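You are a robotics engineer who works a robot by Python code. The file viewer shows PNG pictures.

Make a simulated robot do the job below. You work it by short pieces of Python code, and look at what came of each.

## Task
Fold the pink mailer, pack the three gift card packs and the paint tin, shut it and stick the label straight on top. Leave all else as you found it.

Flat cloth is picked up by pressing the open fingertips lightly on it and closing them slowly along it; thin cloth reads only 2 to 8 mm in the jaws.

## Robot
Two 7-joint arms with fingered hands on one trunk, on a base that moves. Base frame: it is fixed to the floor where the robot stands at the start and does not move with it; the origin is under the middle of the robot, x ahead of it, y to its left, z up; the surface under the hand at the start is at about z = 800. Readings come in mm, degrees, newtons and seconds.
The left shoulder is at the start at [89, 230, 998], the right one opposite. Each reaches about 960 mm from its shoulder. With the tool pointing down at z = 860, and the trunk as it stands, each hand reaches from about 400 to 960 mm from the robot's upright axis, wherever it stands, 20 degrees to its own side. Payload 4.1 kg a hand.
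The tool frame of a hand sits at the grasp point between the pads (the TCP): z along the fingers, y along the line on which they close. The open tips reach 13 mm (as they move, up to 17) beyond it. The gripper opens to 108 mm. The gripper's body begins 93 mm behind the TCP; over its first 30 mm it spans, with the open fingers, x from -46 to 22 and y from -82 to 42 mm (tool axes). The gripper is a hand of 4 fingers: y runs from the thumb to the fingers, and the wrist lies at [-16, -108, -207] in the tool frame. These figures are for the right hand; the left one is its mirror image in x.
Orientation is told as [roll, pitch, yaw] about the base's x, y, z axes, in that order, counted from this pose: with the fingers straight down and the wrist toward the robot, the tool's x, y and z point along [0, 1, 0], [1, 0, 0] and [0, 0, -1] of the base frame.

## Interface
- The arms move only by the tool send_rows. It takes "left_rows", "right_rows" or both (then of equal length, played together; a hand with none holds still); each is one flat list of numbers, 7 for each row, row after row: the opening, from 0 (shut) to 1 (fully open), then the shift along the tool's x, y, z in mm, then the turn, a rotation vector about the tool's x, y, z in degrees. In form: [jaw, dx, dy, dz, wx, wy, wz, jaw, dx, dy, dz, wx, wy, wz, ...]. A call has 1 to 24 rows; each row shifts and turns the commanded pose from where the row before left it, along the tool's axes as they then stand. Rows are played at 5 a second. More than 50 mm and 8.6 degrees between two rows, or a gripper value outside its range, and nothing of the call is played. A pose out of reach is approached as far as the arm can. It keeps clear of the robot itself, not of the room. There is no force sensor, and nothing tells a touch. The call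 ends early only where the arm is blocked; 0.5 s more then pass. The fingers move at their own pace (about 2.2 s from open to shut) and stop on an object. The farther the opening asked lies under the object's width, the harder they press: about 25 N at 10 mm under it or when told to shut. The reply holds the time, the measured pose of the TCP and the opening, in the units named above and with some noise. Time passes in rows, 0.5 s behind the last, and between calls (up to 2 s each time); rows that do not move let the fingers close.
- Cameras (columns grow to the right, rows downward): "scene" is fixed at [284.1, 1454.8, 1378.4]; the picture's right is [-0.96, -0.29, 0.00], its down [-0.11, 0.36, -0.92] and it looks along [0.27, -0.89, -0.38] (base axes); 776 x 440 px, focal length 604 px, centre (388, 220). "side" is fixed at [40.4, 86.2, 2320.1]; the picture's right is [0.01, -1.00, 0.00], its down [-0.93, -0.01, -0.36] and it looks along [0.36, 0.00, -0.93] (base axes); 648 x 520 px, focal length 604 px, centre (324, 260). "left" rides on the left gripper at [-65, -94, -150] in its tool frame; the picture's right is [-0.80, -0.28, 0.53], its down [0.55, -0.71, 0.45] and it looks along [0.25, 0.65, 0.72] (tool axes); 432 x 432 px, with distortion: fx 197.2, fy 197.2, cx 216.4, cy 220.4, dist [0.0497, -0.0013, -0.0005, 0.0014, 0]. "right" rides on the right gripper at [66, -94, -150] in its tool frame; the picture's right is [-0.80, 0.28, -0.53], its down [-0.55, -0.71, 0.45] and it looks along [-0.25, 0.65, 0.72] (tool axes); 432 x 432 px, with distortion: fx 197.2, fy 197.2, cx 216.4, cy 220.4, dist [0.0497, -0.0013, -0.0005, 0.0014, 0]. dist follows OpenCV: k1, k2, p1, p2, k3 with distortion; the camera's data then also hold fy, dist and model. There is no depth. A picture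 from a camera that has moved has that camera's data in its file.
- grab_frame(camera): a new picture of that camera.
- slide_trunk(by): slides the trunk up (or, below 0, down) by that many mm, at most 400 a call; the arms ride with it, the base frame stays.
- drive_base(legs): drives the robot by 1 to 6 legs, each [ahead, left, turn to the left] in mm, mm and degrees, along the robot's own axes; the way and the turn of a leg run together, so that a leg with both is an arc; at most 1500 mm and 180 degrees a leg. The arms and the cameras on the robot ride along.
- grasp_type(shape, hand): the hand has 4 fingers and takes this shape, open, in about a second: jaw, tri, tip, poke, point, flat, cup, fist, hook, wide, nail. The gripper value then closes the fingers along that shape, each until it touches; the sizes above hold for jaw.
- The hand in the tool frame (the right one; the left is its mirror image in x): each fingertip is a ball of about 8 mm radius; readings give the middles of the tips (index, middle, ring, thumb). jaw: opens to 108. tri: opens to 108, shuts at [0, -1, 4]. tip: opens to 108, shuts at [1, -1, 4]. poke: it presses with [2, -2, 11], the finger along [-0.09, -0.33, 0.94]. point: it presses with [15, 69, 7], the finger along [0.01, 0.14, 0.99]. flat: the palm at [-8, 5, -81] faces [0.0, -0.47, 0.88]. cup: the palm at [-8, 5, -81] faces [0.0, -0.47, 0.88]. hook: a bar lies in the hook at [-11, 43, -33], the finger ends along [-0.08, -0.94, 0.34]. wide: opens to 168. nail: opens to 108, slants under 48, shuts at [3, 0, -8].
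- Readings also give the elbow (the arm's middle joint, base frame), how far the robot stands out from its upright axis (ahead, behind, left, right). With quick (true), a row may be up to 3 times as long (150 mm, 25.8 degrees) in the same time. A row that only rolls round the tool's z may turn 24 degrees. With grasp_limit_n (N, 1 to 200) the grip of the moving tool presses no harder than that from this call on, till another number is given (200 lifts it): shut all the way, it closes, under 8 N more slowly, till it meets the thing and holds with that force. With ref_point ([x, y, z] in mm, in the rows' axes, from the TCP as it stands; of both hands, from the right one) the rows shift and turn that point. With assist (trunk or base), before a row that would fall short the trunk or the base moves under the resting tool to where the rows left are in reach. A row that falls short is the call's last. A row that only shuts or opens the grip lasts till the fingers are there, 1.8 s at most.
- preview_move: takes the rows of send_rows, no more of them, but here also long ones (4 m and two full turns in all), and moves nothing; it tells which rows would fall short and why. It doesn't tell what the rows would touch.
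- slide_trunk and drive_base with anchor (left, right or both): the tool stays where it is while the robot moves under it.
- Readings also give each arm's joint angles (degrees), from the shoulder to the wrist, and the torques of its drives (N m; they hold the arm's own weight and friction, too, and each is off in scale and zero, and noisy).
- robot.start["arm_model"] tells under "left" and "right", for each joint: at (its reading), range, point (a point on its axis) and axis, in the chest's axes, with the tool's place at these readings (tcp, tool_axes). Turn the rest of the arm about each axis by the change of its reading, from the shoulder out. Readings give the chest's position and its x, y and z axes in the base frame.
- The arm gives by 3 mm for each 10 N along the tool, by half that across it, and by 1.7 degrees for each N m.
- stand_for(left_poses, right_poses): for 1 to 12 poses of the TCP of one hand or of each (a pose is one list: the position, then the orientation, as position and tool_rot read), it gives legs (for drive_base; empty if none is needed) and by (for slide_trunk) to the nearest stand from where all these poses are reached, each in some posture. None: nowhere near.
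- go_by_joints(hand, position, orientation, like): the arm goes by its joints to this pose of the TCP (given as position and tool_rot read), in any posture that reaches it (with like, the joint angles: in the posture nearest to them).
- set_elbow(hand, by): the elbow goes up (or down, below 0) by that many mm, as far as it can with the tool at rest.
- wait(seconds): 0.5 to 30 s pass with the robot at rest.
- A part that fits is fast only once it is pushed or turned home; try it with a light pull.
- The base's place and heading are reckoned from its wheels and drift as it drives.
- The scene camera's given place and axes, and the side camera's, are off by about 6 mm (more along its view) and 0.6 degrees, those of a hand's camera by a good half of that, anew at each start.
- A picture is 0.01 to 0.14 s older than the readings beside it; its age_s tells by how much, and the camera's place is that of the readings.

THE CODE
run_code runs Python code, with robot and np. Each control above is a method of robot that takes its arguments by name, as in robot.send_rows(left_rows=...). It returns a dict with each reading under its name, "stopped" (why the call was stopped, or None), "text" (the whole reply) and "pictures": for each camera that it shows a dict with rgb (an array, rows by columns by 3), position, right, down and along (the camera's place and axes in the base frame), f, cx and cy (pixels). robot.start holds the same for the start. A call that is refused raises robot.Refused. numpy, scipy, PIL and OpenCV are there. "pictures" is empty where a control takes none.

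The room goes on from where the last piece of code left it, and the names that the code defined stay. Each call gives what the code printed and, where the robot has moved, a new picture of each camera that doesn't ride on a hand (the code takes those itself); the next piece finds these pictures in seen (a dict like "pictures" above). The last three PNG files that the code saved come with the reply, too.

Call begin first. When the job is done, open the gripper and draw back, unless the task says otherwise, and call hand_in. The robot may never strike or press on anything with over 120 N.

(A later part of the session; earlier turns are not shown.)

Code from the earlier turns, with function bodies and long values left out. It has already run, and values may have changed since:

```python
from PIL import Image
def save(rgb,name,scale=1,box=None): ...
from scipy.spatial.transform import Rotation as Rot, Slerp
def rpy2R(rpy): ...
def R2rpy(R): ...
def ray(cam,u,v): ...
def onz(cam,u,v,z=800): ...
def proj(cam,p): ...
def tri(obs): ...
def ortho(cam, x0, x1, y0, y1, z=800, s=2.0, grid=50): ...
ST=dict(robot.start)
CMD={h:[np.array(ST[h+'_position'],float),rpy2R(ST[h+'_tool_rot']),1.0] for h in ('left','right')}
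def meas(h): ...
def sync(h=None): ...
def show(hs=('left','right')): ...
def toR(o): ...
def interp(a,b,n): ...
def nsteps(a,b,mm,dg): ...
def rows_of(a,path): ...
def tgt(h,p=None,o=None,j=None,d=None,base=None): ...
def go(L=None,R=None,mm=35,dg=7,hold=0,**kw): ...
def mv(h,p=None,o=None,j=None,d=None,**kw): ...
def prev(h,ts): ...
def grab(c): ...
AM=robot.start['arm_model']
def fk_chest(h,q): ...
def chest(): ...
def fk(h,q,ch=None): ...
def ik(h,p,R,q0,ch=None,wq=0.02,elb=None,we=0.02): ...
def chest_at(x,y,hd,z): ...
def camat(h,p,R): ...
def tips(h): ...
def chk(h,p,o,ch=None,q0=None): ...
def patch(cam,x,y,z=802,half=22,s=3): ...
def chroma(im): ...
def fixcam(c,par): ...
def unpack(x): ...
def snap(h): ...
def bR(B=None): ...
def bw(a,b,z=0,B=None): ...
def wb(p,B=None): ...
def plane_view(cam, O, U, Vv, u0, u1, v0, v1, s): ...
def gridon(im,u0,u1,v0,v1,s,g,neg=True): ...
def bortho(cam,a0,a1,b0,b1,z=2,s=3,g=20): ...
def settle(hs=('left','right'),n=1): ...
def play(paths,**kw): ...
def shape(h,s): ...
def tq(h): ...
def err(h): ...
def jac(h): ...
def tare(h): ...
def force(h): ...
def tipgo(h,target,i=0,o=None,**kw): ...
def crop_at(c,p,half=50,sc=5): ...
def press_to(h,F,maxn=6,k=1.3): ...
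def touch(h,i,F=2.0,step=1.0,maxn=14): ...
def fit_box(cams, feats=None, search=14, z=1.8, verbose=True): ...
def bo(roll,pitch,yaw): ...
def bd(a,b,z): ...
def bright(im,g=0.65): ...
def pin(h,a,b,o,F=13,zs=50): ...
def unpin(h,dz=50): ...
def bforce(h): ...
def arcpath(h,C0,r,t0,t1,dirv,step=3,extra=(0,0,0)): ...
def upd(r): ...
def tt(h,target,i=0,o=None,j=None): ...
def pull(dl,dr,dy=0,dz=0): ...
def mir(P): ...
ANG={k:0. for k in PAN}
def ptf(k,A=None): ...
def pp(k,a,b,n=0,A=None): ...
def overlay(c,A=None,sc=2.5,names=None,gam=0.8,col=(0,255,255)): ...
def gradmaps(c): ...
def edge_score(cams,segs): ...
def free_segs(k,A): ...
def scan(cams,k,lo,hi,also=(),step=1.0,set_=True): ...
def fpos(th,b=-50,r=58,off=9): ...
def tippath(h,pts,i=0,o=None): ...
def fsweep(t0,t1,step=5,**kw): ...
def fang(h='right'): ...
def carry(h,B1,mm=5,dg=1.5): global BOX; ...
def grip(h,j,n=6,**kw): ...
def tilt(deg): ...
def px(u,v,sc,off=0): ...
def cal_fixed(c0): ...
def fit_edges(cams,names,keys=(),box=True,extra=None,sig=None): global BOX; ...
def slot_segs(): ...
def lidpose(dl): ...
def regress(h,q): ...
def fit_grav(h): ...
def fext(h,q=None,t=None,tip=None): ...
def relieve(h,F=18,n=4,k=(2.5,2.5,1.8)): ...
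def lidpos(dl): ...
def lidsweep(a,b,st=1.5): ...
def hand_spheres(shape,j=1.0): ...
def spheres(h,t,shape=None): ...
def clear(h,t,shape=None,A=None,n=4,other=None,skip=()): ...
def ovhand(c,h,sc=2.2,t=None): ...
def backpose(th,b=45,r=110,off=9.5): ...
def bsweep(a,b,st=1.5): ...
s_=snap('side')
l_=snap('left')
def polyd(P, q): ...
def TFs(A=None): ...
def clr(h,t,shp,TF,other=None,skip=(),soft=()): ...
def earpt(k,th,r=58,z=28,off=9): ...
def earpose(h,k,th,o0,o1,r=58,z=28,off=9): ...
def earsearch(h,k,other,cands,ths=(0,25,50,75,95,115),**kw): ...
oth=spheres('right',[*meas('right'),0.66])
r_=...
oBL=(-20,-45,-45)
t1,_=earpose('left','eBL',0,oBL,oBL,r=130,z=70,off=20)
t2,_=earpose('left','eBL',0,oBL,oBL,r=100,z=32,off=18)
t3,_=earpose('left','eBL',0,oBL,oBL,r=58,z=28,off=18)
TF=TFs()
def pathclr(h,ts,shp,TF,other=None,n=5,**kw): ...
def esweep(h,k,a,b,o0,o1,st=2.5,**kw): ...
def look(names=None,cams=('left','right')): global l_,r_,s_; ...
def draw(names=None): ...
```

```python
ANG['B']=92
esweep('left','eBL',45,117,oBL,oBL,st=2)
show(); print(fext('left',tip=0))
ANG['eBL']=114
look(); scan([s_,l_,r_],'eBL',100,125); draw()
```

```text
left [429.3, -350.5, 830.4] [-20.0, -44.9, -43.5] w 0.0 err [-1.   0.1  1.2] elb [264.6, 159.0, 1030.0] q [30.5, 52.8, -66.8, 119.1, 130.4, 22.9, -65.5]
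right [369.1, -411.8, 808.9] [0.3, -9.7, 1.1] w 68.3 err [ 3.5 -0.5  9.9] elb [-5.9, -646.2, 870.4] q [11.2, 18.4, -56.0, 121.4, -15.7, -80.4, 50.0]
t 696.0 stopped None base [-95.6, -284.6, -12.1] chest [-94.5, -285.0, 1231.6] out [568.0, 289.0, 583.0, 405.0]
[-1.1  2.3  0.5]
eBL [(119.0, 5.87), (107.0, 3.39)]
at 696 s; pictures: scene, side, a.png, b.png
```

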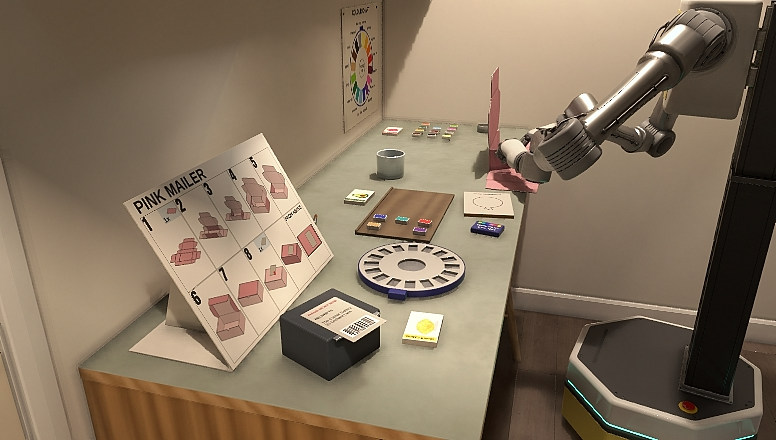

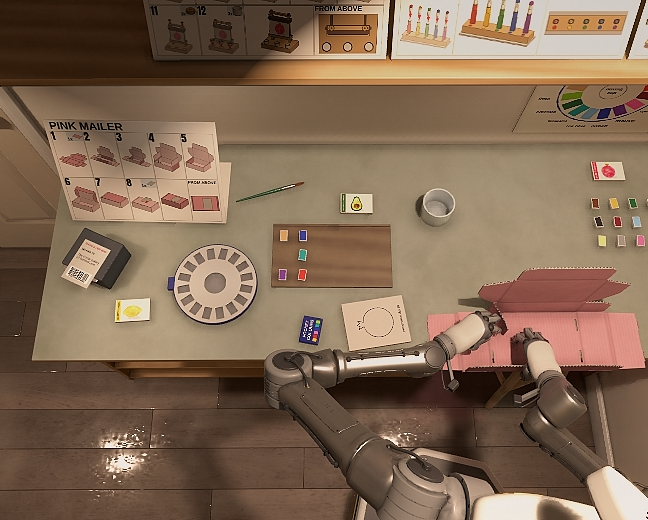

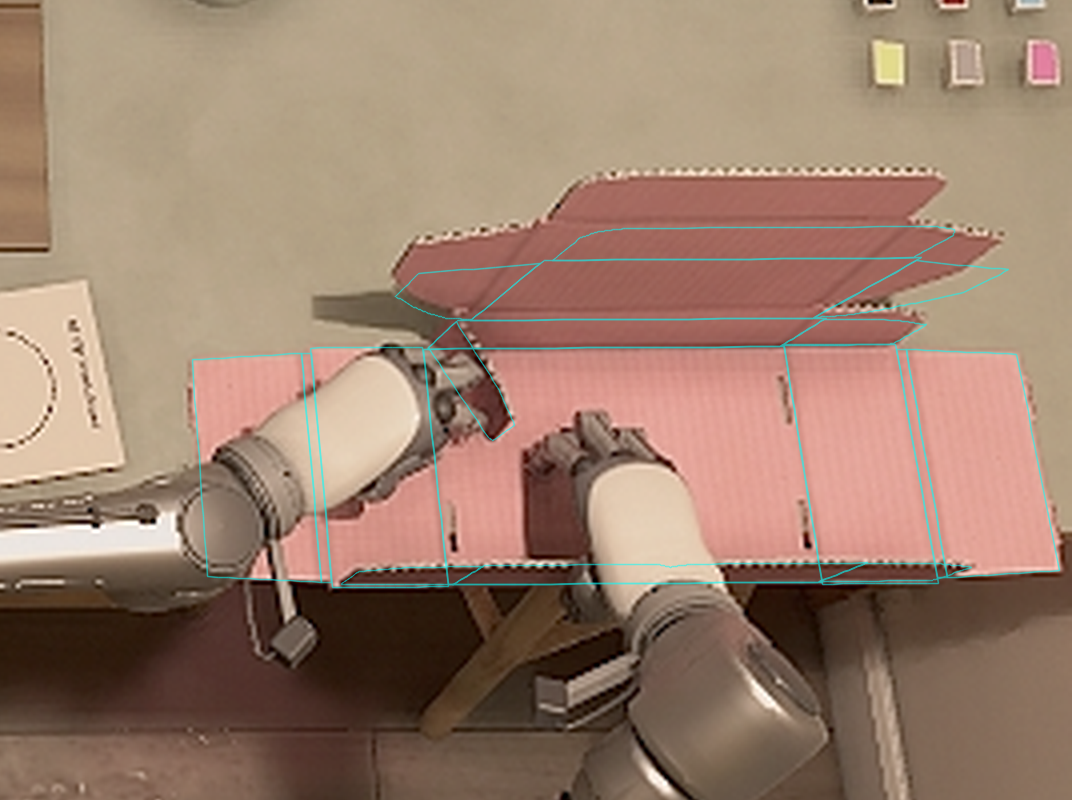

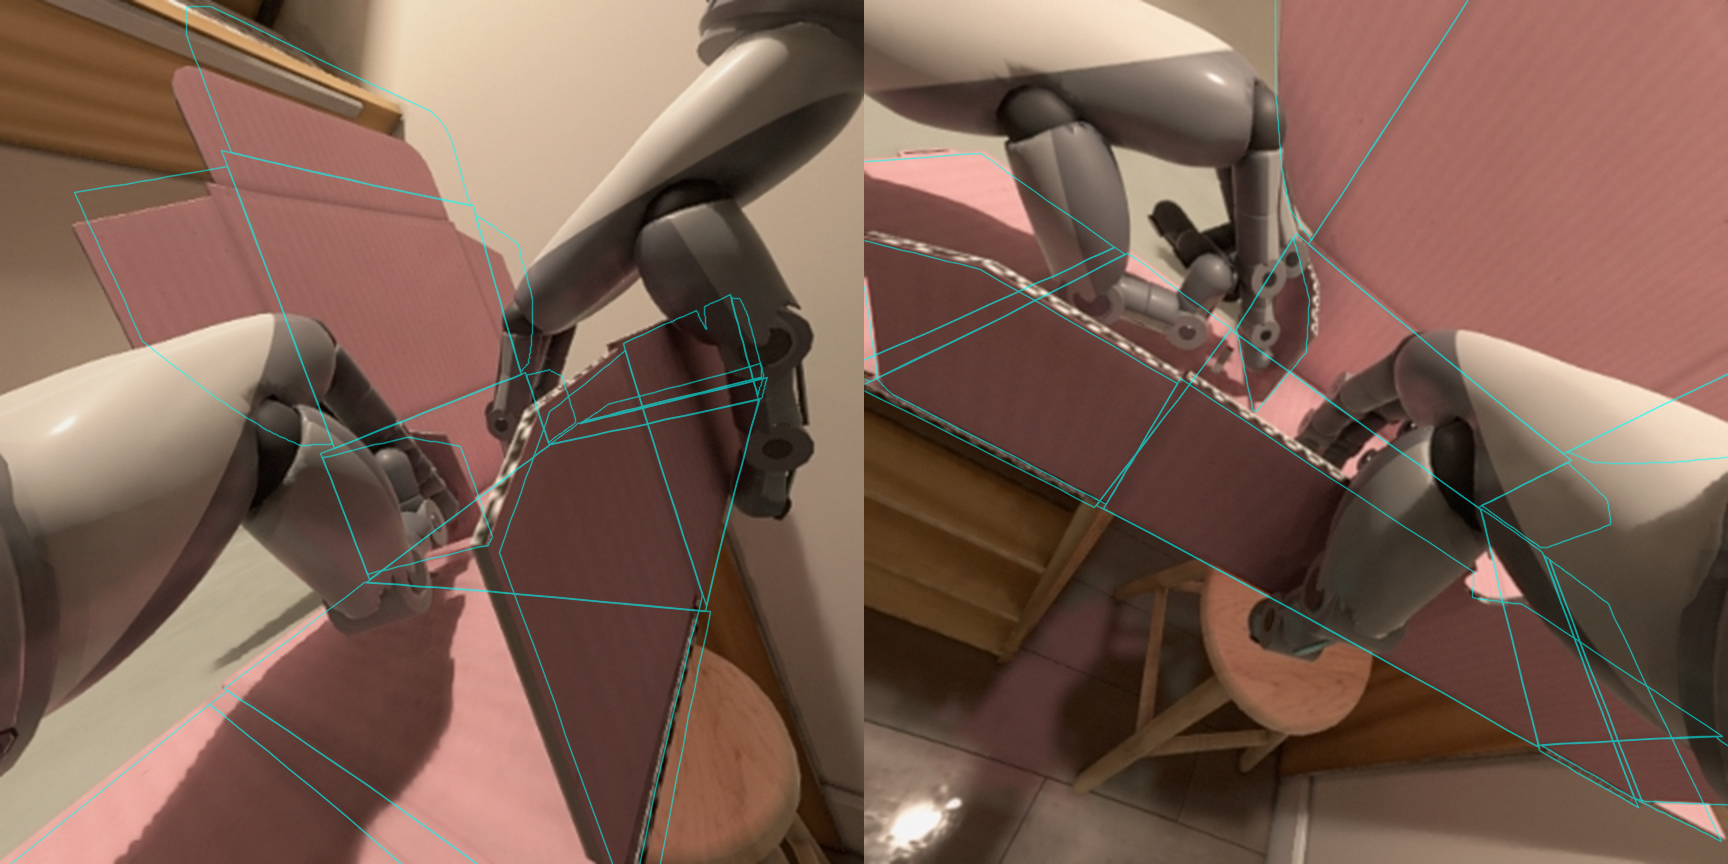

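```python
esweep('left','eBL',117,112,oBL,oBL,st=3)
upd(robot.wait(seconds=15))
esweep('left','eBL',112,70,oBL,oBL,st=4)
go(L=earpose('left','eBL',70,oBL,oBL,off=40,z=50)[0])
look()
def fit2(cams,k1,r1,k2,r2,names):
    best=[]
    for x in r1:
        for y in r2:
            A=dict(ANG);A[k1]=x;A[k2]=y
            best.append((round(edge_score(cams,sum([free_segs(n,A) for n in names],[]))*100,2),float(x),float(y)))
    best.sort(reverse=True); print(k1,k2,best[:4]); ANG[k1],ANG[k2]=best[0][1:]
fit2([s_,l_,r_],'B',np.arange(80,94),'lid',np.arange(-6,5),('B','eBR','lid','dL','dR','tuck'))
scan([s_,l_,r_],'eBL',75,105); draw()
```

```text
B lid [(np.float64(4.84), 85.0, 3.0), (np.float64(4.76), 87.0, 0.0), (np.float64(4.7), 86.0, 1.0), (np.float64(4.66), 88.0, -1.0)]
eBL [(89.0, 8.64)]
at 715 s; pictures: scene, side, a.png, b.png
```

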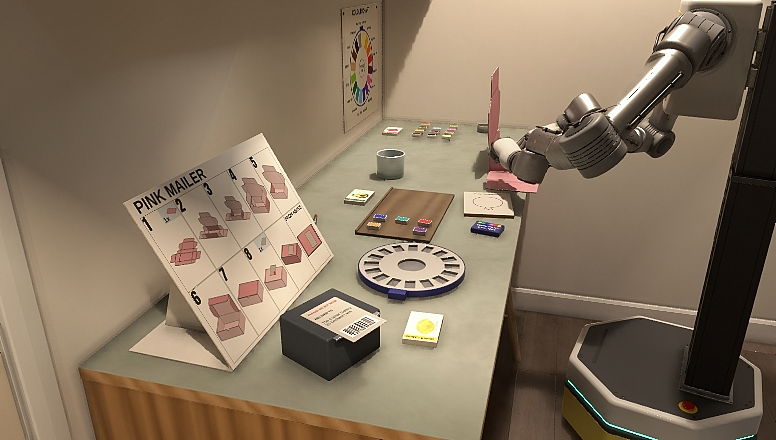

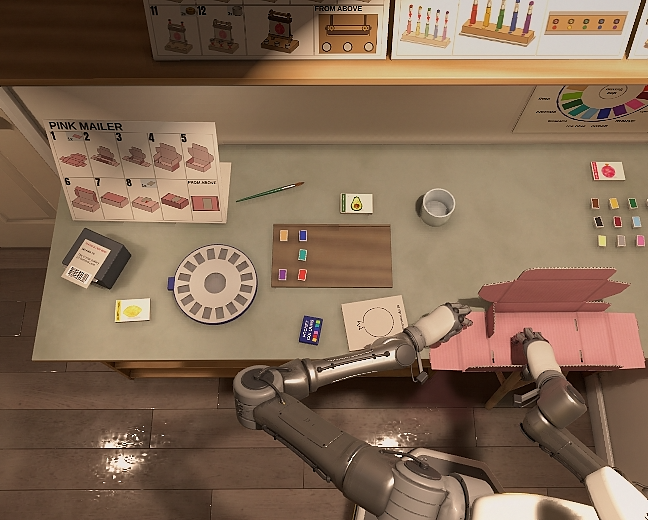

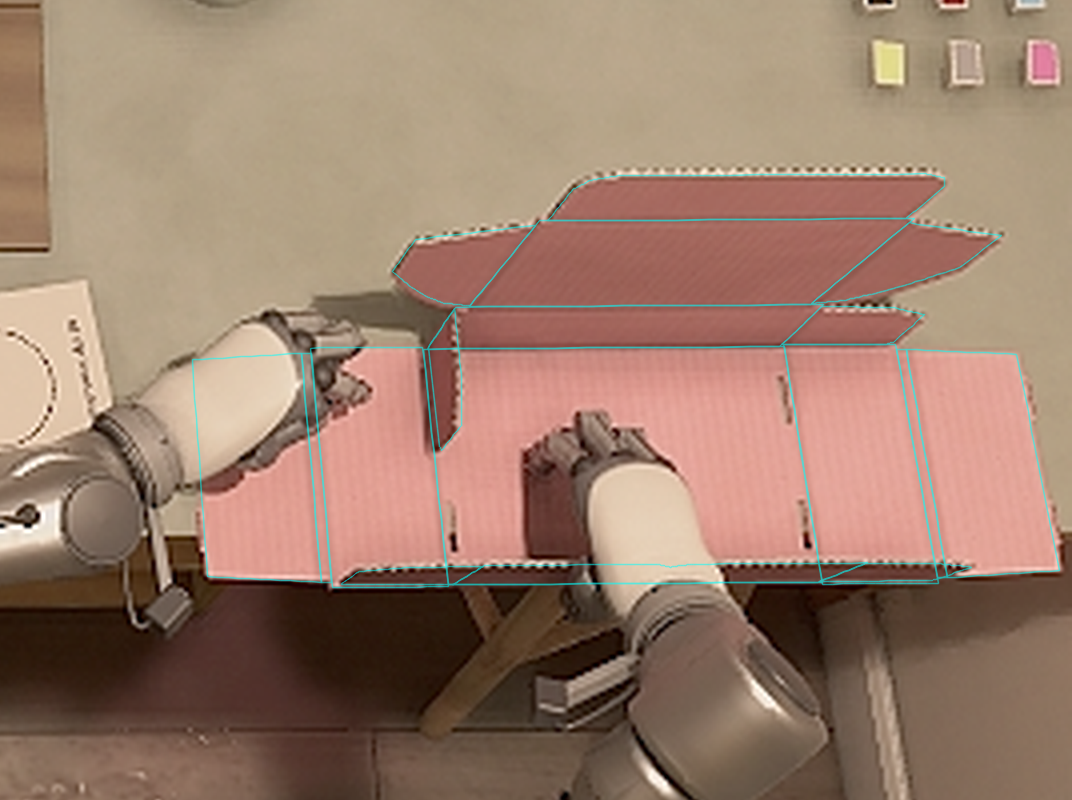

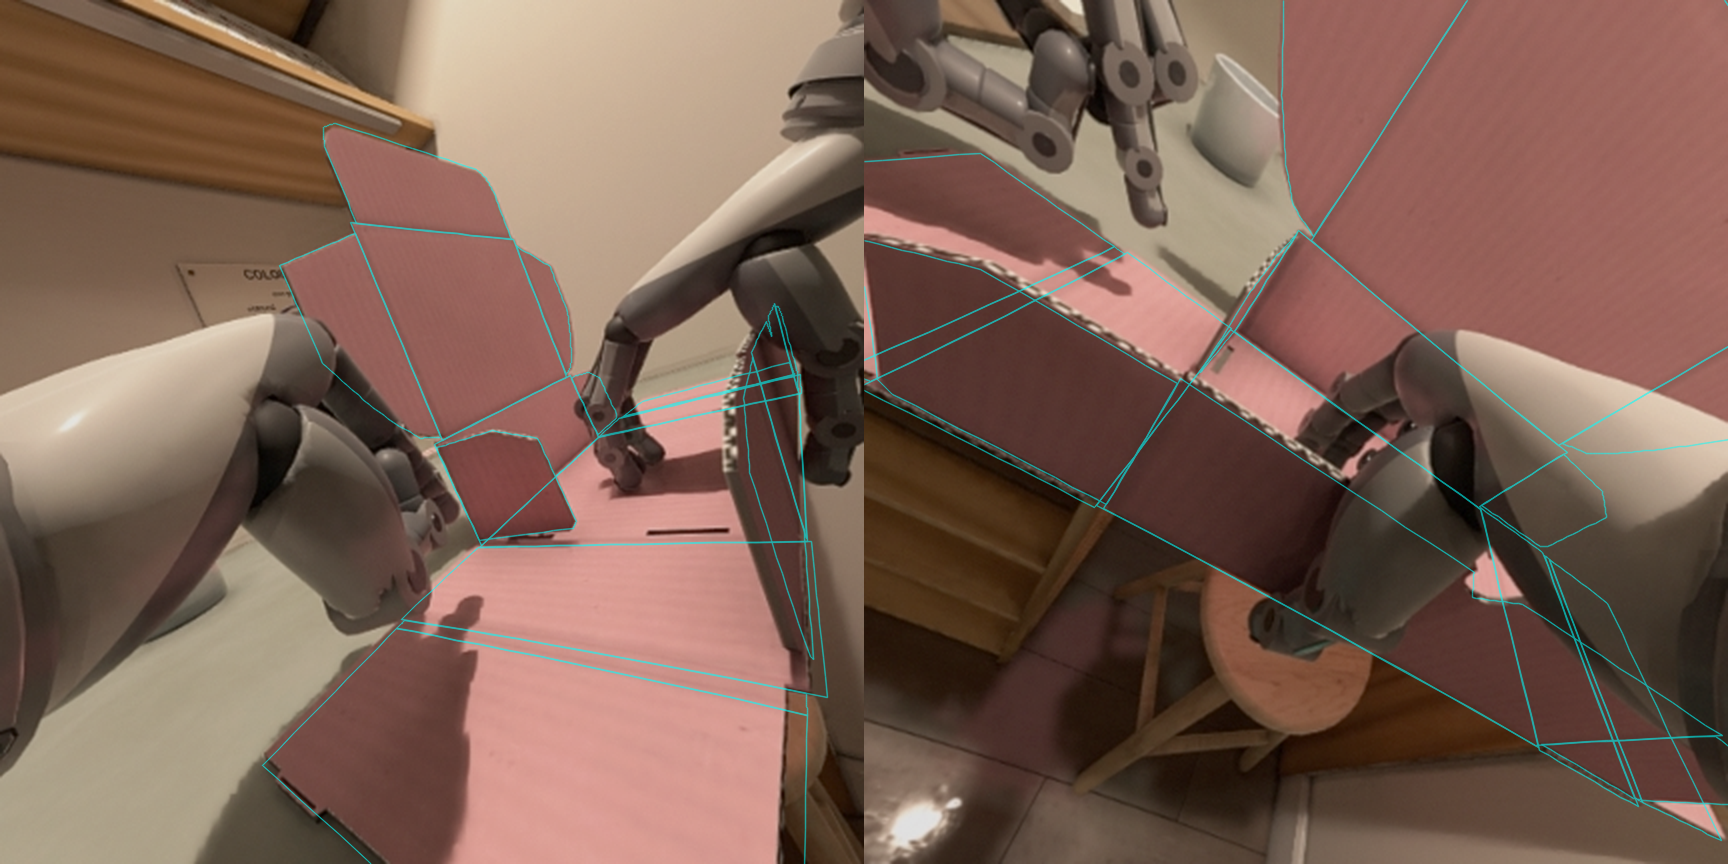

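```python
ANG['B']=85.5;ANG['lid']=2;ANG['F']=89
def pathik(h,ts,q0=None):
    q=np.array(ST[h+'_joint angles'] if q0 is None else q0,float); out=[]
    for t in ts:
        q,e,pts=ik(h,t[0],t[1],q); out.append((np.round(q).astype(int).tolist(),round(float(e),1),np.round(pts[3]).astype(int).tolist()))
    return out
for o0,o1 in [((-20,-45,-45),(-20,-45,-45)),((-20,-40,-20),(-20,-45,-45)),((-30,-40,-20),(-25,-40,-50)),((-35,-35,-30),(-30,-35,-50))]:
    ths=(0,25,50,75,95,115)
    ts=[earpose('left','eFL',t,o0,o1) for t in ths]
    print(o0,o1,[(round(c[0]),c[1],c[2]) for c in [clr('left',t,'poke',TFs(A),oth,skip=[('eFL','iT')],soft=[('eFL','iDIP',14),('eFL','iPIP',6)]) for t,A in ts]])
    for x in pathik('left',[t for t,A in ts])[::2]: print('   ',x)
```

```text
(-20, -45, -45) (-20, -45, -45) [(6, 'eFL', 'mDIP'), (12, 'eFL', 'mDIP'), (19, 'eFL', 'mDIP'), (20, 'oL', 'iT'), (18, 'eBL', 'iT'), (15, 'eBL', 'rPIP')]
    ([12, 62, -62, 134, 120, 24, -66], 0.0, [165, 235, 1031])
    ([18, 60, -62, 129, 124, 22, -65], 0.0, [197, 219, 1031])
    ([25, 55, -66, 125, 131, 24, -69], 0.0, [235, 186, 1024])
(-20, -40, -20) (-20, -45, -45) [(10, 'eFL', 'mDIP'), (16, 'eFL', 'mDIP'), (20, 'oL', 'iT'), (20, 'oL', 'iT'), (18, 'eBL', 'iT'), (15, 'eBL', 'rPIP')]
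    ([8, 53, -63, 140, 134, 55, -86], 0.0, [143, 204, 978])
    ([17, 57, -62, 133, 137, 40, -79], 0.0, [192, 208, 1012])
    ([24, 54, -63, 126, 137, 28, -76], 0.0, [227, 184, 1014])
(-30, -40, -20) (-25, -40, -50) [(10, 'eFL', 'mDIP'), (15, 'eFL', 'mDIP'), (20, 'oL', 'iT'), (20, 'oL', 'iT'), (18, 'eBL', 'iT'), (6, 'eBL', 'rPIP')]
    ([8, 56, -62, 138, 130, 43, -73], 0.0, [142, 221, 996])
    ([19, 60, -62, 130, 135, 29, -68], 0.0, [202, 216, 1031])
    ([29, 57, -66, 123, 138, 18, -67], 0.0, [252, 186, 1042])
(-35, -35, -30) (-30, -35, -50) [(8, 'eFL', 'mDIP'), (12, 'eFL', 'mDIP'), (17, 'eFL', 'mDIP'), (20, 'oL', 'iT'), (15, 'eBL', 'mPIP'), (1, 'eBL', 'rPIP')]
    ([16, 63, -64, 135, 134, 28, -62], 0.0, [184, 233, 1042])
    ([25, 63, -65, 127, 137, 17, -59], 0.0, [229, 217, 1061])
    ([35, 59, -70, 121, 140, 12, -59], 0.0, [276, 182, 1067])
at 715 s; pictures: none, as the robot has not moved
```

```python
o0,o1=(-20,-42,-35),(-20,-45,-45)
t0=tgt('left',bw(30,240,70),bo(*o1))
t1,_=earpose('left','eFL',0,o0,o1,r=130,z=70,off=22)
t2,_=earpose('left','eFL',0,o0,o1,r=100,z=32,off=22)
t3,_=earpose('left','eFL',0,o0,o1,r=58,z=28,off=20)
pc=pathclr('left',[CMD['left'],t0,t1,t2,t3],'poke',TFs(),oth); print(pc)
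if min(pc)[0]>3:
    go(L=t0);go(L=t1);go(L=t2,mm=15);go(L=t3,mm=10);go(L=t3)
    go(L=earpose('left','eFL',0,o0,o1)[0],mm=4)
    esweep('left','eFL',0,110,o0,o1,st=2.2)
    show(); ANG['eFL']=110
    look(); scan([s_,l_,r_],'eFL',100,125); scan([s_,l_,r_],'F',83,95,also=('eFR',)); draw()
```

```text
[(43, 'oL', 'iT'), (49, 'eFL', 'iT'), (27, 'eFL', 'iT'), (11, 'eFL', 'iT')]
left [389.7, -342.8, 831.4] [-20.1, -44.7, -42.7] w 0.0 err [ 0.4  2.  -0.8] elb [208.0, 174.8, 997.4] q [19.9, 51.6, -56.5, 123.2, 142.9, 19.0, -83.7]
right [365.5, -412.3, 808.0] [0.1, -9.9, 1.0] w 72.4 err [-0.1 -1.   9. ] elb [-4.5, -645.2, 868.5] q [11.2, 18.3, -56.1, 121.5, -16.0, -80.6, 50.0]
t 733.7 stopped None base [-95.6, -284.6, -12.1] chest [-95.6, -285.2, 1229.8] out [550.0, 289.0, 593.0, 405.0]
eFL [(104.0, 5.6), (117.0, 3.32), (122.0, 3.18)]
F [(89.0, 5.68)]
at 734 s; pictures: scene, side, a.png, b.png
```

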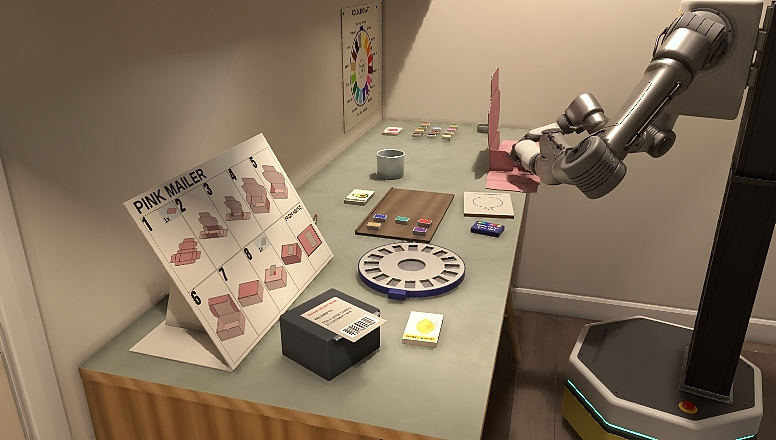

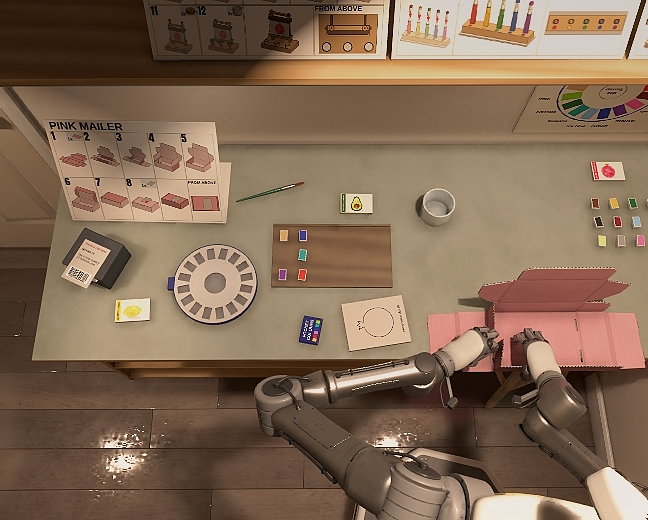

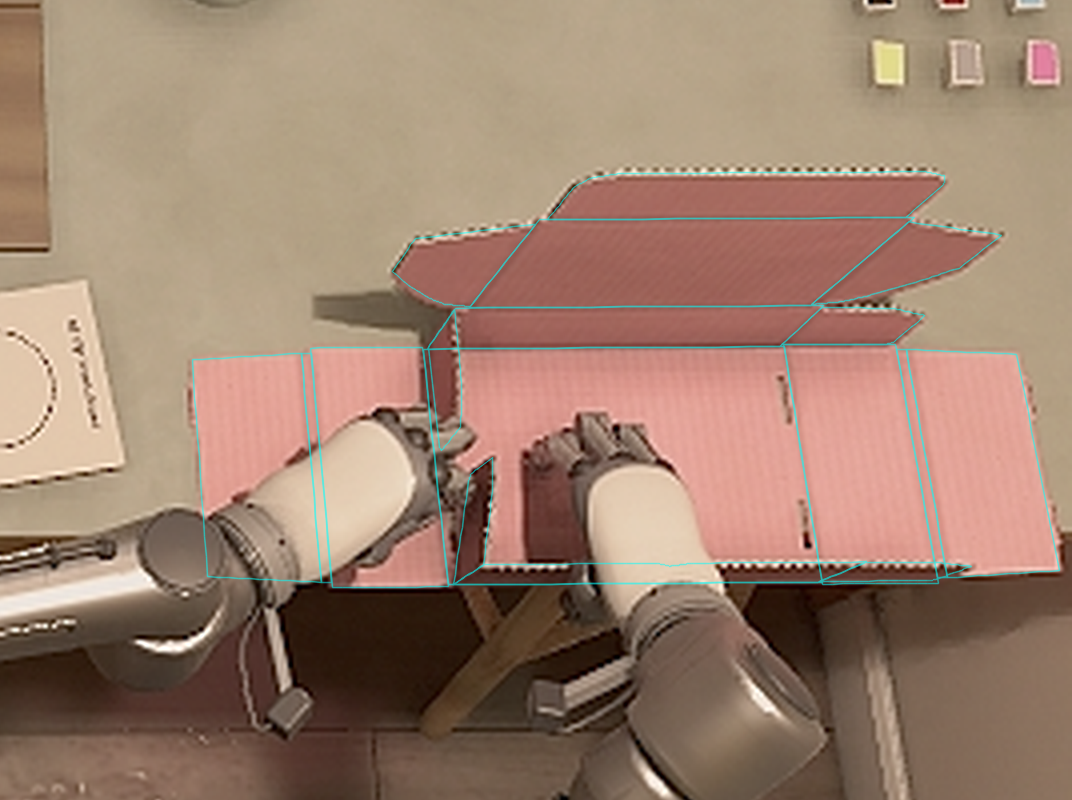

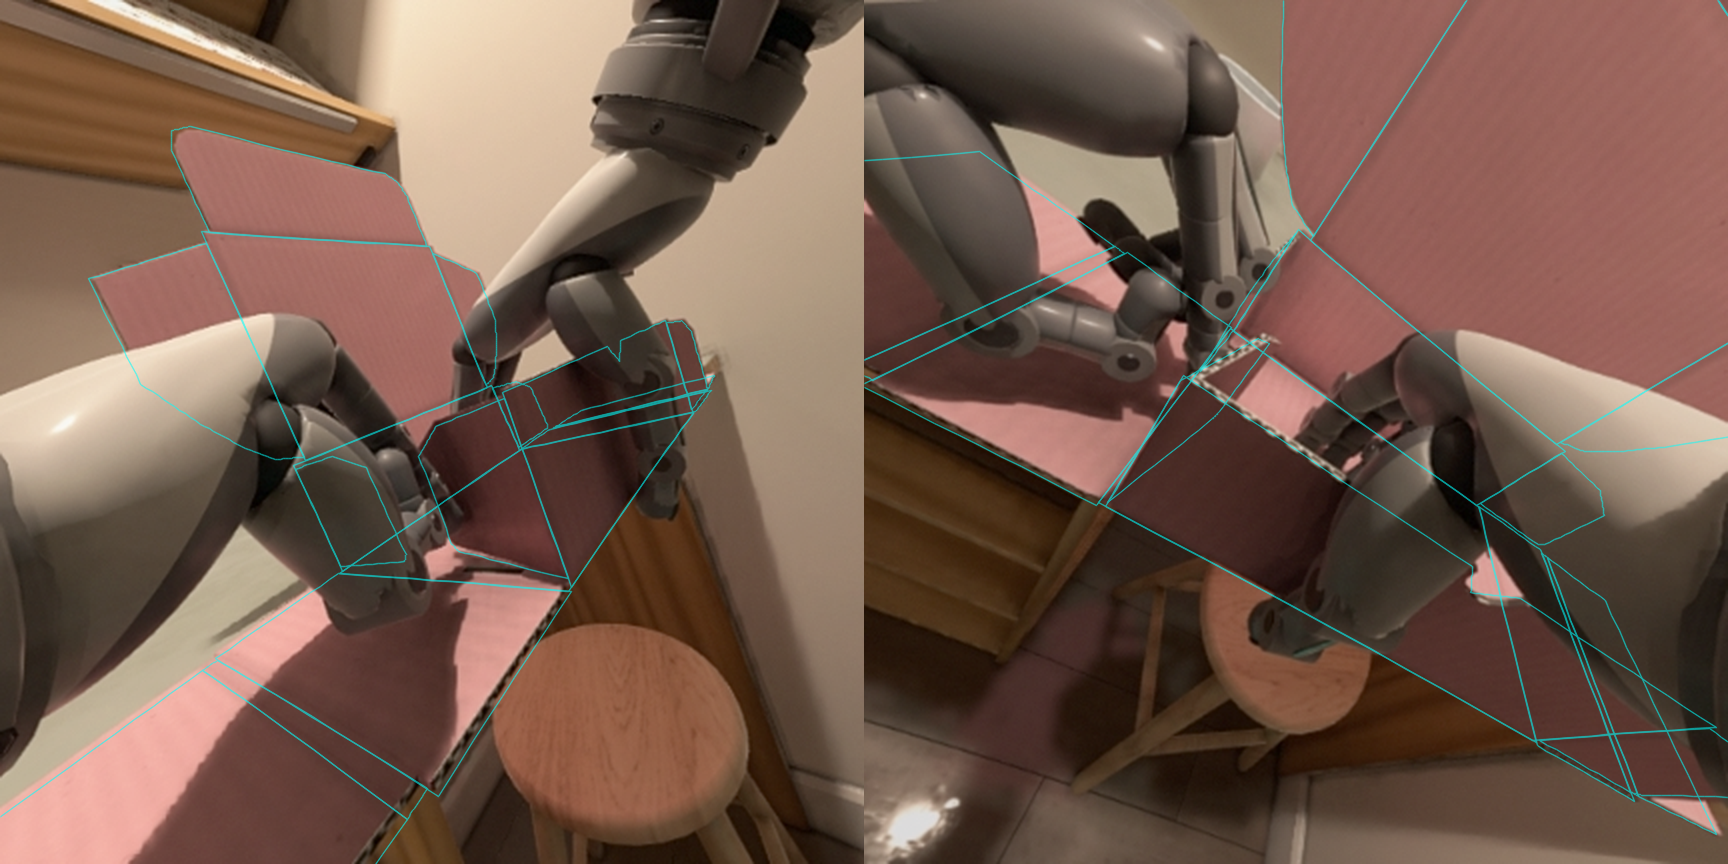

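```python
esweep('left','eFL',110,120,o0,o1,st=2)
look(); scan([s_,l_,r_],'eFL',108,122)
upd(robot.wait(seconds=19))
esweep('left','eFL',120,75,o0,o1,st=4)
go(L=earpose('left','eFL',85,o0,o1,off=60,z=50)[0])
look(); scan([s_,l_,r_],'eFL',78,100); scan([s_,l_,r_],'eBL',78,100); scan([s_,l_,r_],'F',83,95,also=('eFR',)); draw()
```

```text
eFL [(120.0, 6.15), (108.0, 3.58)]
eFL [(91.0, 7.96)]
eBL [(90.0, 6.87)]
F [(88.0, 6.11)]
at 758 s; pictures: scene, side, a.png, b.png
```

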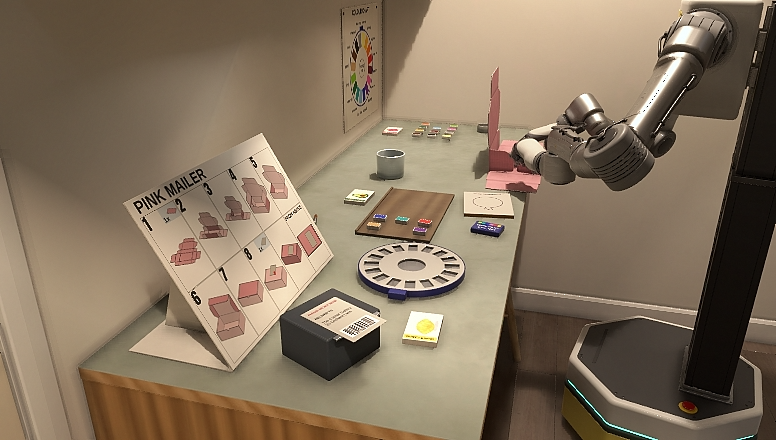

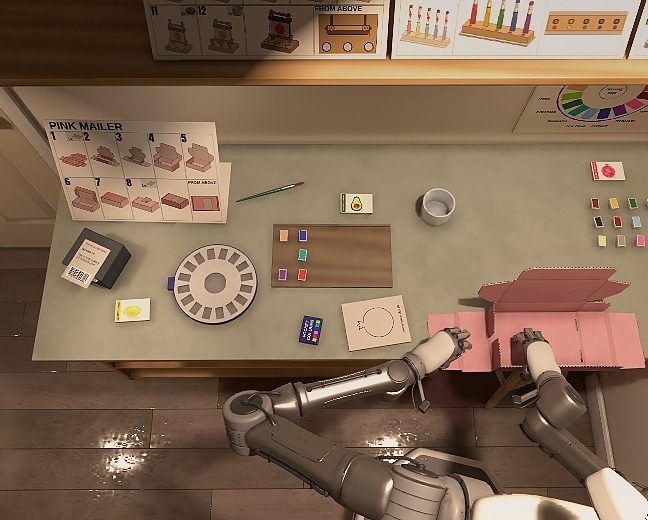

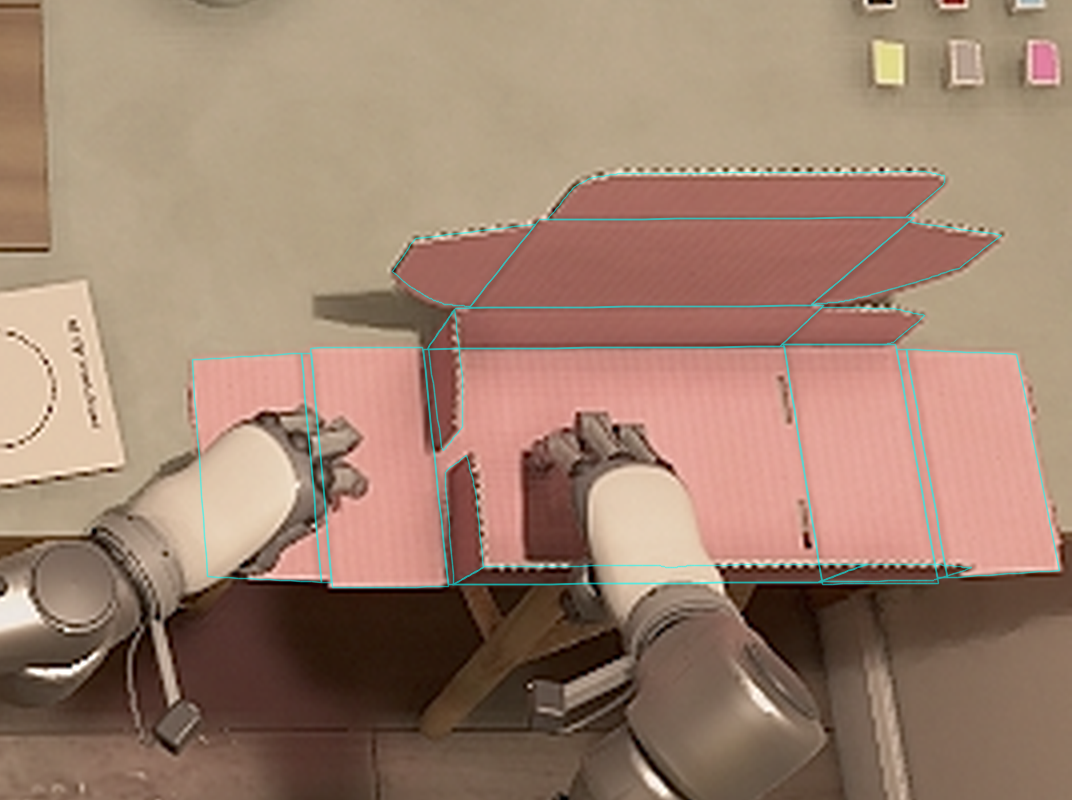

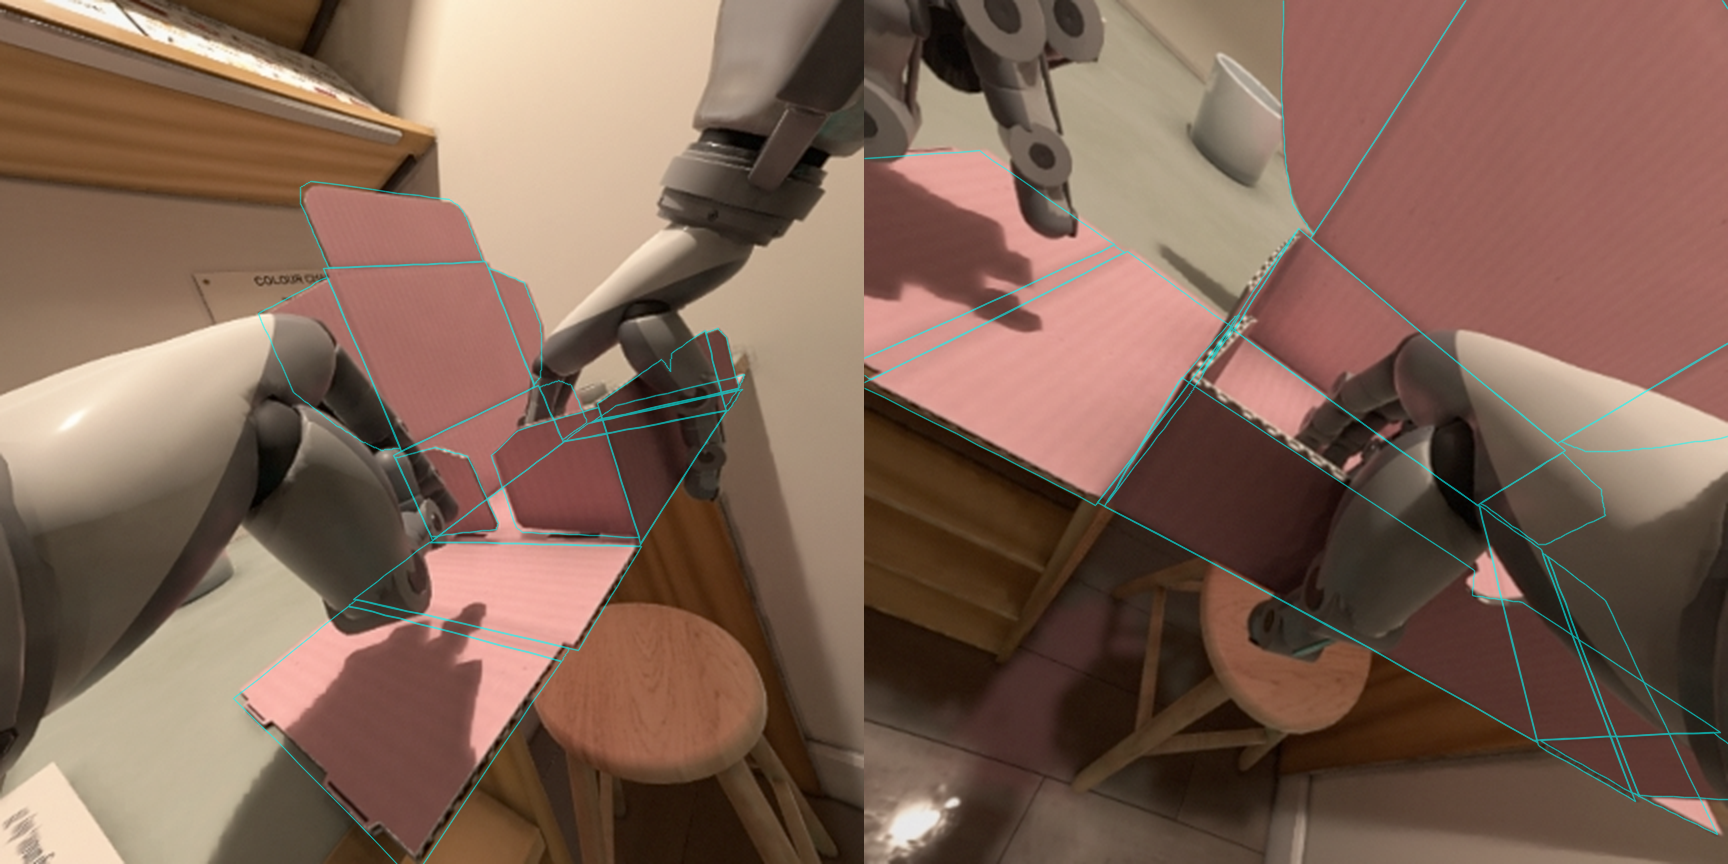

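```python
print([np.round(wb(p),1) for p in tips('right')], fext('right',tip=1), CMD['right'][0])
go(L=tgt('left',bw(-60,260,90),bo(0,-40,-25)))
PINZ=CMD['right'][0][2]
mv('right',d=[0,0,10],mm=3); mv('right',d=bd(-3,0,10),mm=4)
print([np.round(wb(p),1) for p in tips('right')])
mv('right',d=bd(0,-60,0),mm=10); mv('right',d=[0,0,0])
print([np.round(wb(p),1) for p in tips('right')]); show()
```

```text
[array([ 1. , 49.5,  9.7]), array([-0.4, 31.9,  9.4]), array([-0.6, 14.7, 14.5]), array([-86.7,  37.8,  -2.9])] [-4.4  0.7 15.5] [ 365.6 -411.3  799. ]
[array([-2. , 48.3, 20.8]), array([-3.4, 29.7, 21.7]), array([-3.4, 13.5, 25.4]), array([-90. ,  36.8,  10.8])]
[array([ -2.6, -12. ,  20.3]), array([ -4. , -30.6,  21.2]), array([ -4. , -46.8,  24.9]), array([-90.6, -23.7,  10.3])]
left [354.7, -212.7, 878.9] [-4.9, -40.7, -27.3] w 0.0 err [ 11.6 -18.7 -11.1] elb [34.0, 224.3, 979.4] q [-12.6, 50.9, -26.2, 144.0, 162.9, 38.4, -121.8]
right [363.8, -472.9, 818.9] [0.4, -8.0, 1.0] w 73.9 err [-0.5 -1.5 -0.1] elb [-16.0, -690.9, 885.3] q [10.5, 25.3, -50.1, 126.9, -7.7, -80.4, 47.2]
t 763.6 stopped None base [-95.6, -284.6, -12.1] chest [-95.1, -285.3, 1229.1] out [562.0, 289.0, 608.0, 455.0]
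at 764 s; pictures: scene, side
```

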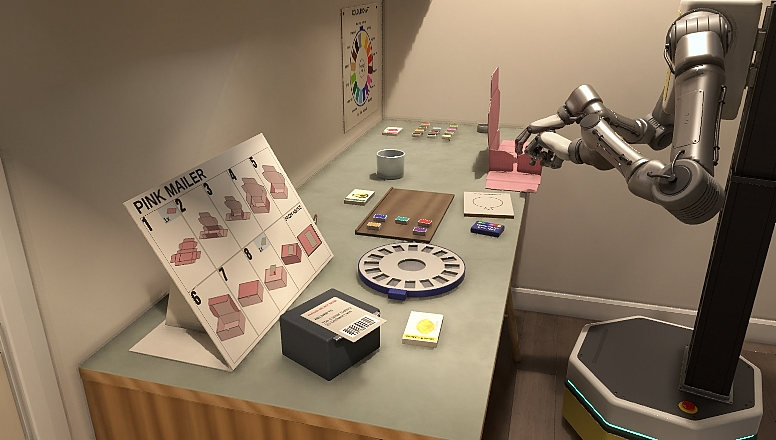

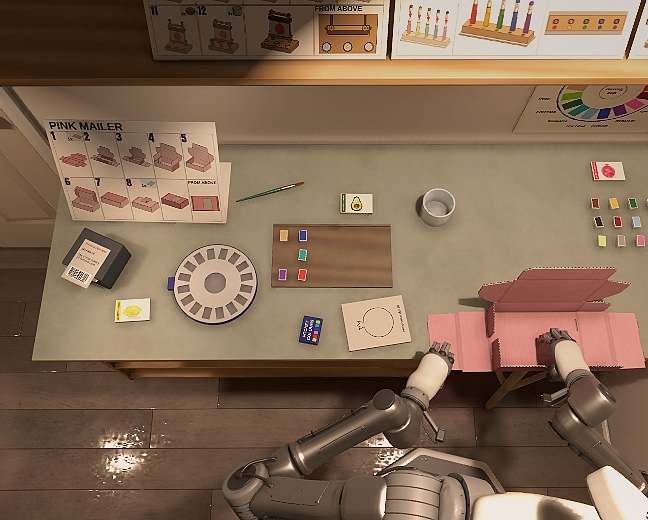

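```python
sync('left')
print(np.array(AM['left']['range']).T, fk('left',ST['left_joint angles'])[2].round())
NT={'left':np.array([1,-31,-9.]),'right':np.array([-1,-31,-9.])}
def liftpose(h,th,r=58,a=-63,off=9.5,roll=22,yaw=15,pitch=-40):
    s=1 if h=='left' else -1; k='oL' if h=='left' else 'oR'
    A=dict(ANG);A[k]=th
    p=pp(k,a,s*(118.5+r),-off,A)
    R=Rot.from_rotvec(bR()[:,0]*np.radians(s*roll*min(th,90)/90)).as_matrix()@rpy2R(bo(0,pitch,-s*yaw))
    return [p-R@NT[h],R,0.42],A
def rollpose(h,phi,d=48,zt=None,pitch=None,a=-10,tgap=0,off=9):
    s=1 if h=='left' else -1; S='L' if h=='left' else 'R'
    A=dict(ANG);A['o'+S]=90;A['s'+S]=phi/2;A['i'+S]=phi/2
    f=wb(pp('i'+S,0,s*(198.5+d),-off,A)); fb,fz=s*f[1],f[2]
    if phi<=90:
        pt=np.radians(np.interp(phi,[0,90],[45,31])); w=74
        tb,tz=fb+w*np.cos(pt),fz-w*np.sin(pt)
        if tb<129+tgap: tb=129+tgap
    else:
        pt=np.radians(np.interp(phi,[90,140,180],[31,0,0])); tb=128.4+tgap; tz=fz-(tb-fb)*np.tan(pt)
    w=np.hypot(tb-fb,tz-fz); pt=np.degrees(np.arctan2(fz-tz,tb-fb))
    R=rpy2R(bo(0,-pt,-90*s)); c=bw(a,s*(tb+fb)/2,(tz+fz)/2)-R[:,2]*3.5
    return [c,R,float(np.clip((w/2-8)/54,0,1))],A
def margin(h,q):
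    rg=np.array(AM[h]['range']); return np.minimum(q-rg[:,0],rg[:,1]-q).min()
bx,by,bh=ST['base'] if 'base' in ST else (None,)*3
print([k for k in ST.keys() if 'base' in k or 'chest' in k])
```

```text
[[ -66.  -23. -147.    2. -164. -115. -172.]
 [ 170.  147.  147.  144.  164.  115.  172.]] [[   5. -135. 1229.]
 [  16.  -62. 1229.]
 [  14.   29. 1159.]
 [  34.  228.  978.]
 [ 101.  141.  973.]
 [ 175.  -81.  964.]
 [ 221. -109.  952.]]
['chest position', 'chest axes']
at 764 s; pictures: none, as the robot has not moved
```

```python
print([k for k in ST.keys()])
QN=np.array([25,25,-35,105,20,-60,20.])
def reach(h,ts,ch,q0=QN,verbose=False):
    q=np.array(q0,float); ms=[]; qs=[]
    for t in ts:
        q,e,pts=ik(h,t[0],t[1],q,ch); ms.append(margin(h,q) if e<1 else -e); qs.append((np.round(q).astype(int).tolist(),np.round(pts[3]).astype(int).tolist()))
    return (round(min(ms)),qs) if verbose else round(min(ms))
Ls=[liftpose('left',t)[0] for t in (0,45,90)]; Ro=[rollpose('left',t)[0] for t in (0,90,135,180)]
pinp=tgt('right',d=[0,0,-10])
for x,y,hd in [(-95,-285,-12),(-180,-270,-12),(-180,-330,0),(-250,-330,0)]:
    for z in (1130,1229,1300):
        ch=chest_at(x,y,hd,z)
        print(x,y,hd,z,reach('left',Ls,ch),reach('left',Ro,ch),reach('right',[pinp],ch,ST['right_joint angles'],True))
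ch=chest_at(-180,-270,-12,1229); print(reach('left',Ls,ch,verbose=True),reach('left',Ro,ch,verbose=True))
o2=spheres('right',[*meas('right'),0.66])
print([(round(c[0]),c[1],c[2]) for c in [clr('left',t,'nail',TFs(A),o2,skip=[('oL','tT')]) for t,A in [liftpose('left',x) for x in (0,20,45,70,90)]]])
print([(round(c[0]),c[1],c[2]) for c in [clr('left',t,'jaw',TFs(A),o2,skip=[('oL','tT'),('eFL','tT'),('eBL','tT')]+[(k,n) for k in ('iL','eFL','eBL') for n in ('iT','mT','rT')]) for t,A in [rollpose('left',x) for x in (0,30,60,90,110,135,160,180)]]])
```

```text
['stopped', 'text', 'time', 'left_position', 'left_tool_rot', 'left_gripper_width', 'left_shape', 'left_fingertips', 'left_joint angles', 'left_joint torques', 'left_elbow', 'right_position', 'right_tool_rot', 'right_gripper_width', 'right_shape', 'right_fingertips', 'right_joint angles', 'right_joint torques', 'right_elbow', 'trunk travel left (down, up)', 'robot x, y, heading', 'stands out', 'chest position', 'chest axes', 'pictures', 'arm_model', "left joints allow a turn about the tool's z of", "right joints allow a turn about the tool's z of", 'left hand out of reach, approached as far as the arm can']
-95 -285 -12 1130 11 11 (7, [([18, 24, -47, 137, -1, -96, 46], [40, -687, 798])])
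-95 -285 -12 1229 25 21 (18, [([10, 26, -50, 126, -8, -78, 47], [-19, -688, 884])])
-95 -285 -12 1300 36 30 (29, [([6, 25, -52, 115, -13, -66, 50], [-44, -681, 949])])
-180 -270 -12 1130 19 24 (20, [([26, 24, -42, 124, 7, -89, 44], [7, -677, 822])])
-180 -270 -12 1229 27 28 (30, [([19, 24, -46, 114, 0, -74, 46], [-39, -672, 899])])
-180 -270 -12 1300 39 32 (40, [([16, 23, -48, 104, -5, -63, 48], [-59, -662, 959])])
-180 -330 0 1130 18 22 (14, [([20, 25, -39, 130, 0, -96, 49], [49, -703, 807])])
-180 -330 0 1229 3 26 (25, [([12, 26, -43, 119, -7, -80, 52], [-3, -709, 889])])
-180 -330 0 1300 39 29 (35, [([9, 25, -45, 109, -12, -68, 55], [-27, -705, 952])])
-250 -330 0 1130 20 23 (24, [([26, 25, -36, 119, 5, -91, 48], [22, -697, 828])])
-250 -330 0 1229 5 28 (35, [([20, 24, -41, 109, -2, -76, 51], [-21, -698, 904])])
-250 -330 0 1300 37 27 (45, [([17, 23, -43, 99, -6, -65, 54], [-41, -690, 964])])
(27, [([-6, 12, -39, 105, -60, -40, 70], [-66, 16, 850]), ([-1, 11, -44, 111, -52, -55, 50], [-35, -3, 848]), ([5, 4, -47, 108, -53, -65, 37], [-4, -56, 849])]) (28, [([15, 18, -2, 108, 91, -72, -54], [92, 36, 885]), ([20, 15, -13, 107, 72, -72, -44], [119, 1, 891]), ([29, 16, -26, 106, 53, -87, -27], [173, -23, 921]), ([29, 17, -27, 105, 51, -87, -28], [169, -15, 919])])
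[(3, 'oL', 'tIP'), (4, 'oL', 'tIP'), (5, 'iL', 'rDIP'), (-10, 'iL', 'rDIP'), (-9, 'iL', 'mT')]
[(9, 'iL', 'iDIP'), (15, 'iL', 'mDIP'), (11, 'sL', 'tT'), (17, 'sL', 'tT'), (17, 'oL', 'tIP'), (11, 'oL', 'tIP'), (11, 'oL', 'tIP'), (6, 'iL', 'tT')]
at 764 s; pictures: none, as the robot has not moved
```

```python
ch=chest_at(-95,-285,-12,1300)
for roll in (35,45,55,65):
  for yaw in (10,20,30):
    ts=[liftpose('left',x,roll=roll,yaw=yaw) for x in (0,20,45,70,90)]
    print(roll,yaw,[(round(c[0]),c[1],c[2]) for c in [clr('left',t,'nail',TFs(A),o2,skip=[('oL','tT'),('eFL','tT')]) for t,A in ts]],reach('left',[t for t,A in ts],ch))
print(ST['trunk travel left (down, up)'])
```

```text
35 10 [(4, 'oL', 'tIP'), (4, 'oL', 'tIP'), (5, 'oL', 'tIP'), (-3, 'iL', 'rDIP'), (-8, 'iL', 'rT')] 29
35 20 [(3, 'oL', 'tIP'), (4, 'oL', 'tIP'), (5, 'oL', 'tIP'), (-2, 'iL', 'rDIP'), (-9, 'iL', 'rDIP')] 34
35 30 [(1, 'oL', 'tIP'), (3, 'oL', 'tIP'), (6, 'oL', 'tIP'), (0, 'iL', 'rDIP'), (-11, 'iL', 'rDIP')] 29
45 10 [(4, 'oL', 'tIP'), (4, 'oL', 'tIP'), (5, 'oL', 'tIP'), (4, 'iL', 'rDIP'), (-8, 'other', 'palm0')] 26
45 20 [(3, 'oL', 'tIP'), (4, 'oL', 'tIP'), (5, 'oL', 'tIP'), (1, 'eFL', 'iT'), (-4, 'iL', 'rDIP')] 28
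45 30 [(1, 'oL', 'tIP'), (2, 'oL', 'tIP'), (3, 'eFL', 'iDIP'), (2, 'eFL', 'iT'), (-2, 'iL', 'rT')] 28
55 10 [(4, 'oL', 'tIP'), (4, 'oL', 'tIP'), (4, 'oL', 'tIP'), (2, 'eFL', 'iT'), (-15, 'other', 'palm0')] 23
55 20 [(3, 'oL', 'tIP'), (3, 'oL', 'tIP'), (4, 'oL', 'tIP'), (-1, 'eFL', 'iT'), (-11, 'other', 'palm0')] 24
55 30 [(1, 'oL', 'tIP'), (2, 'oL', 'tIP'), (-2, 'eFL', 'iDIP'), (3, 'eFL', 'iT'), (-2, 'other', 'palm0')] 22
65 10 [(4, 'oL', 'tIP'), (4, 'oL', 'tIP'), (4, 'oL', 'tIP'), (-2, 'eFL', 'iT'), (-11, 'other', 'palm0')] 20
65 20 [(3, 'oL', 'tIP'), (3, 'oL', 'tIP'), (0, 'eFL', 'iDIP'), (-1, 'eFL', 'iT'), (-19, 'other', 'flange')] 20
65 30 [(1, 'oL', 'tIP'), (2, 'oL', 'tIP'), (-5, 'eFL', 'iDIP'), (1, 'eFL', 'mDIP'), (-16, 'other', 'flange')] 16
[-736.0, 204.0]
at 764 s; pictures: none, as the robot has not moved
```

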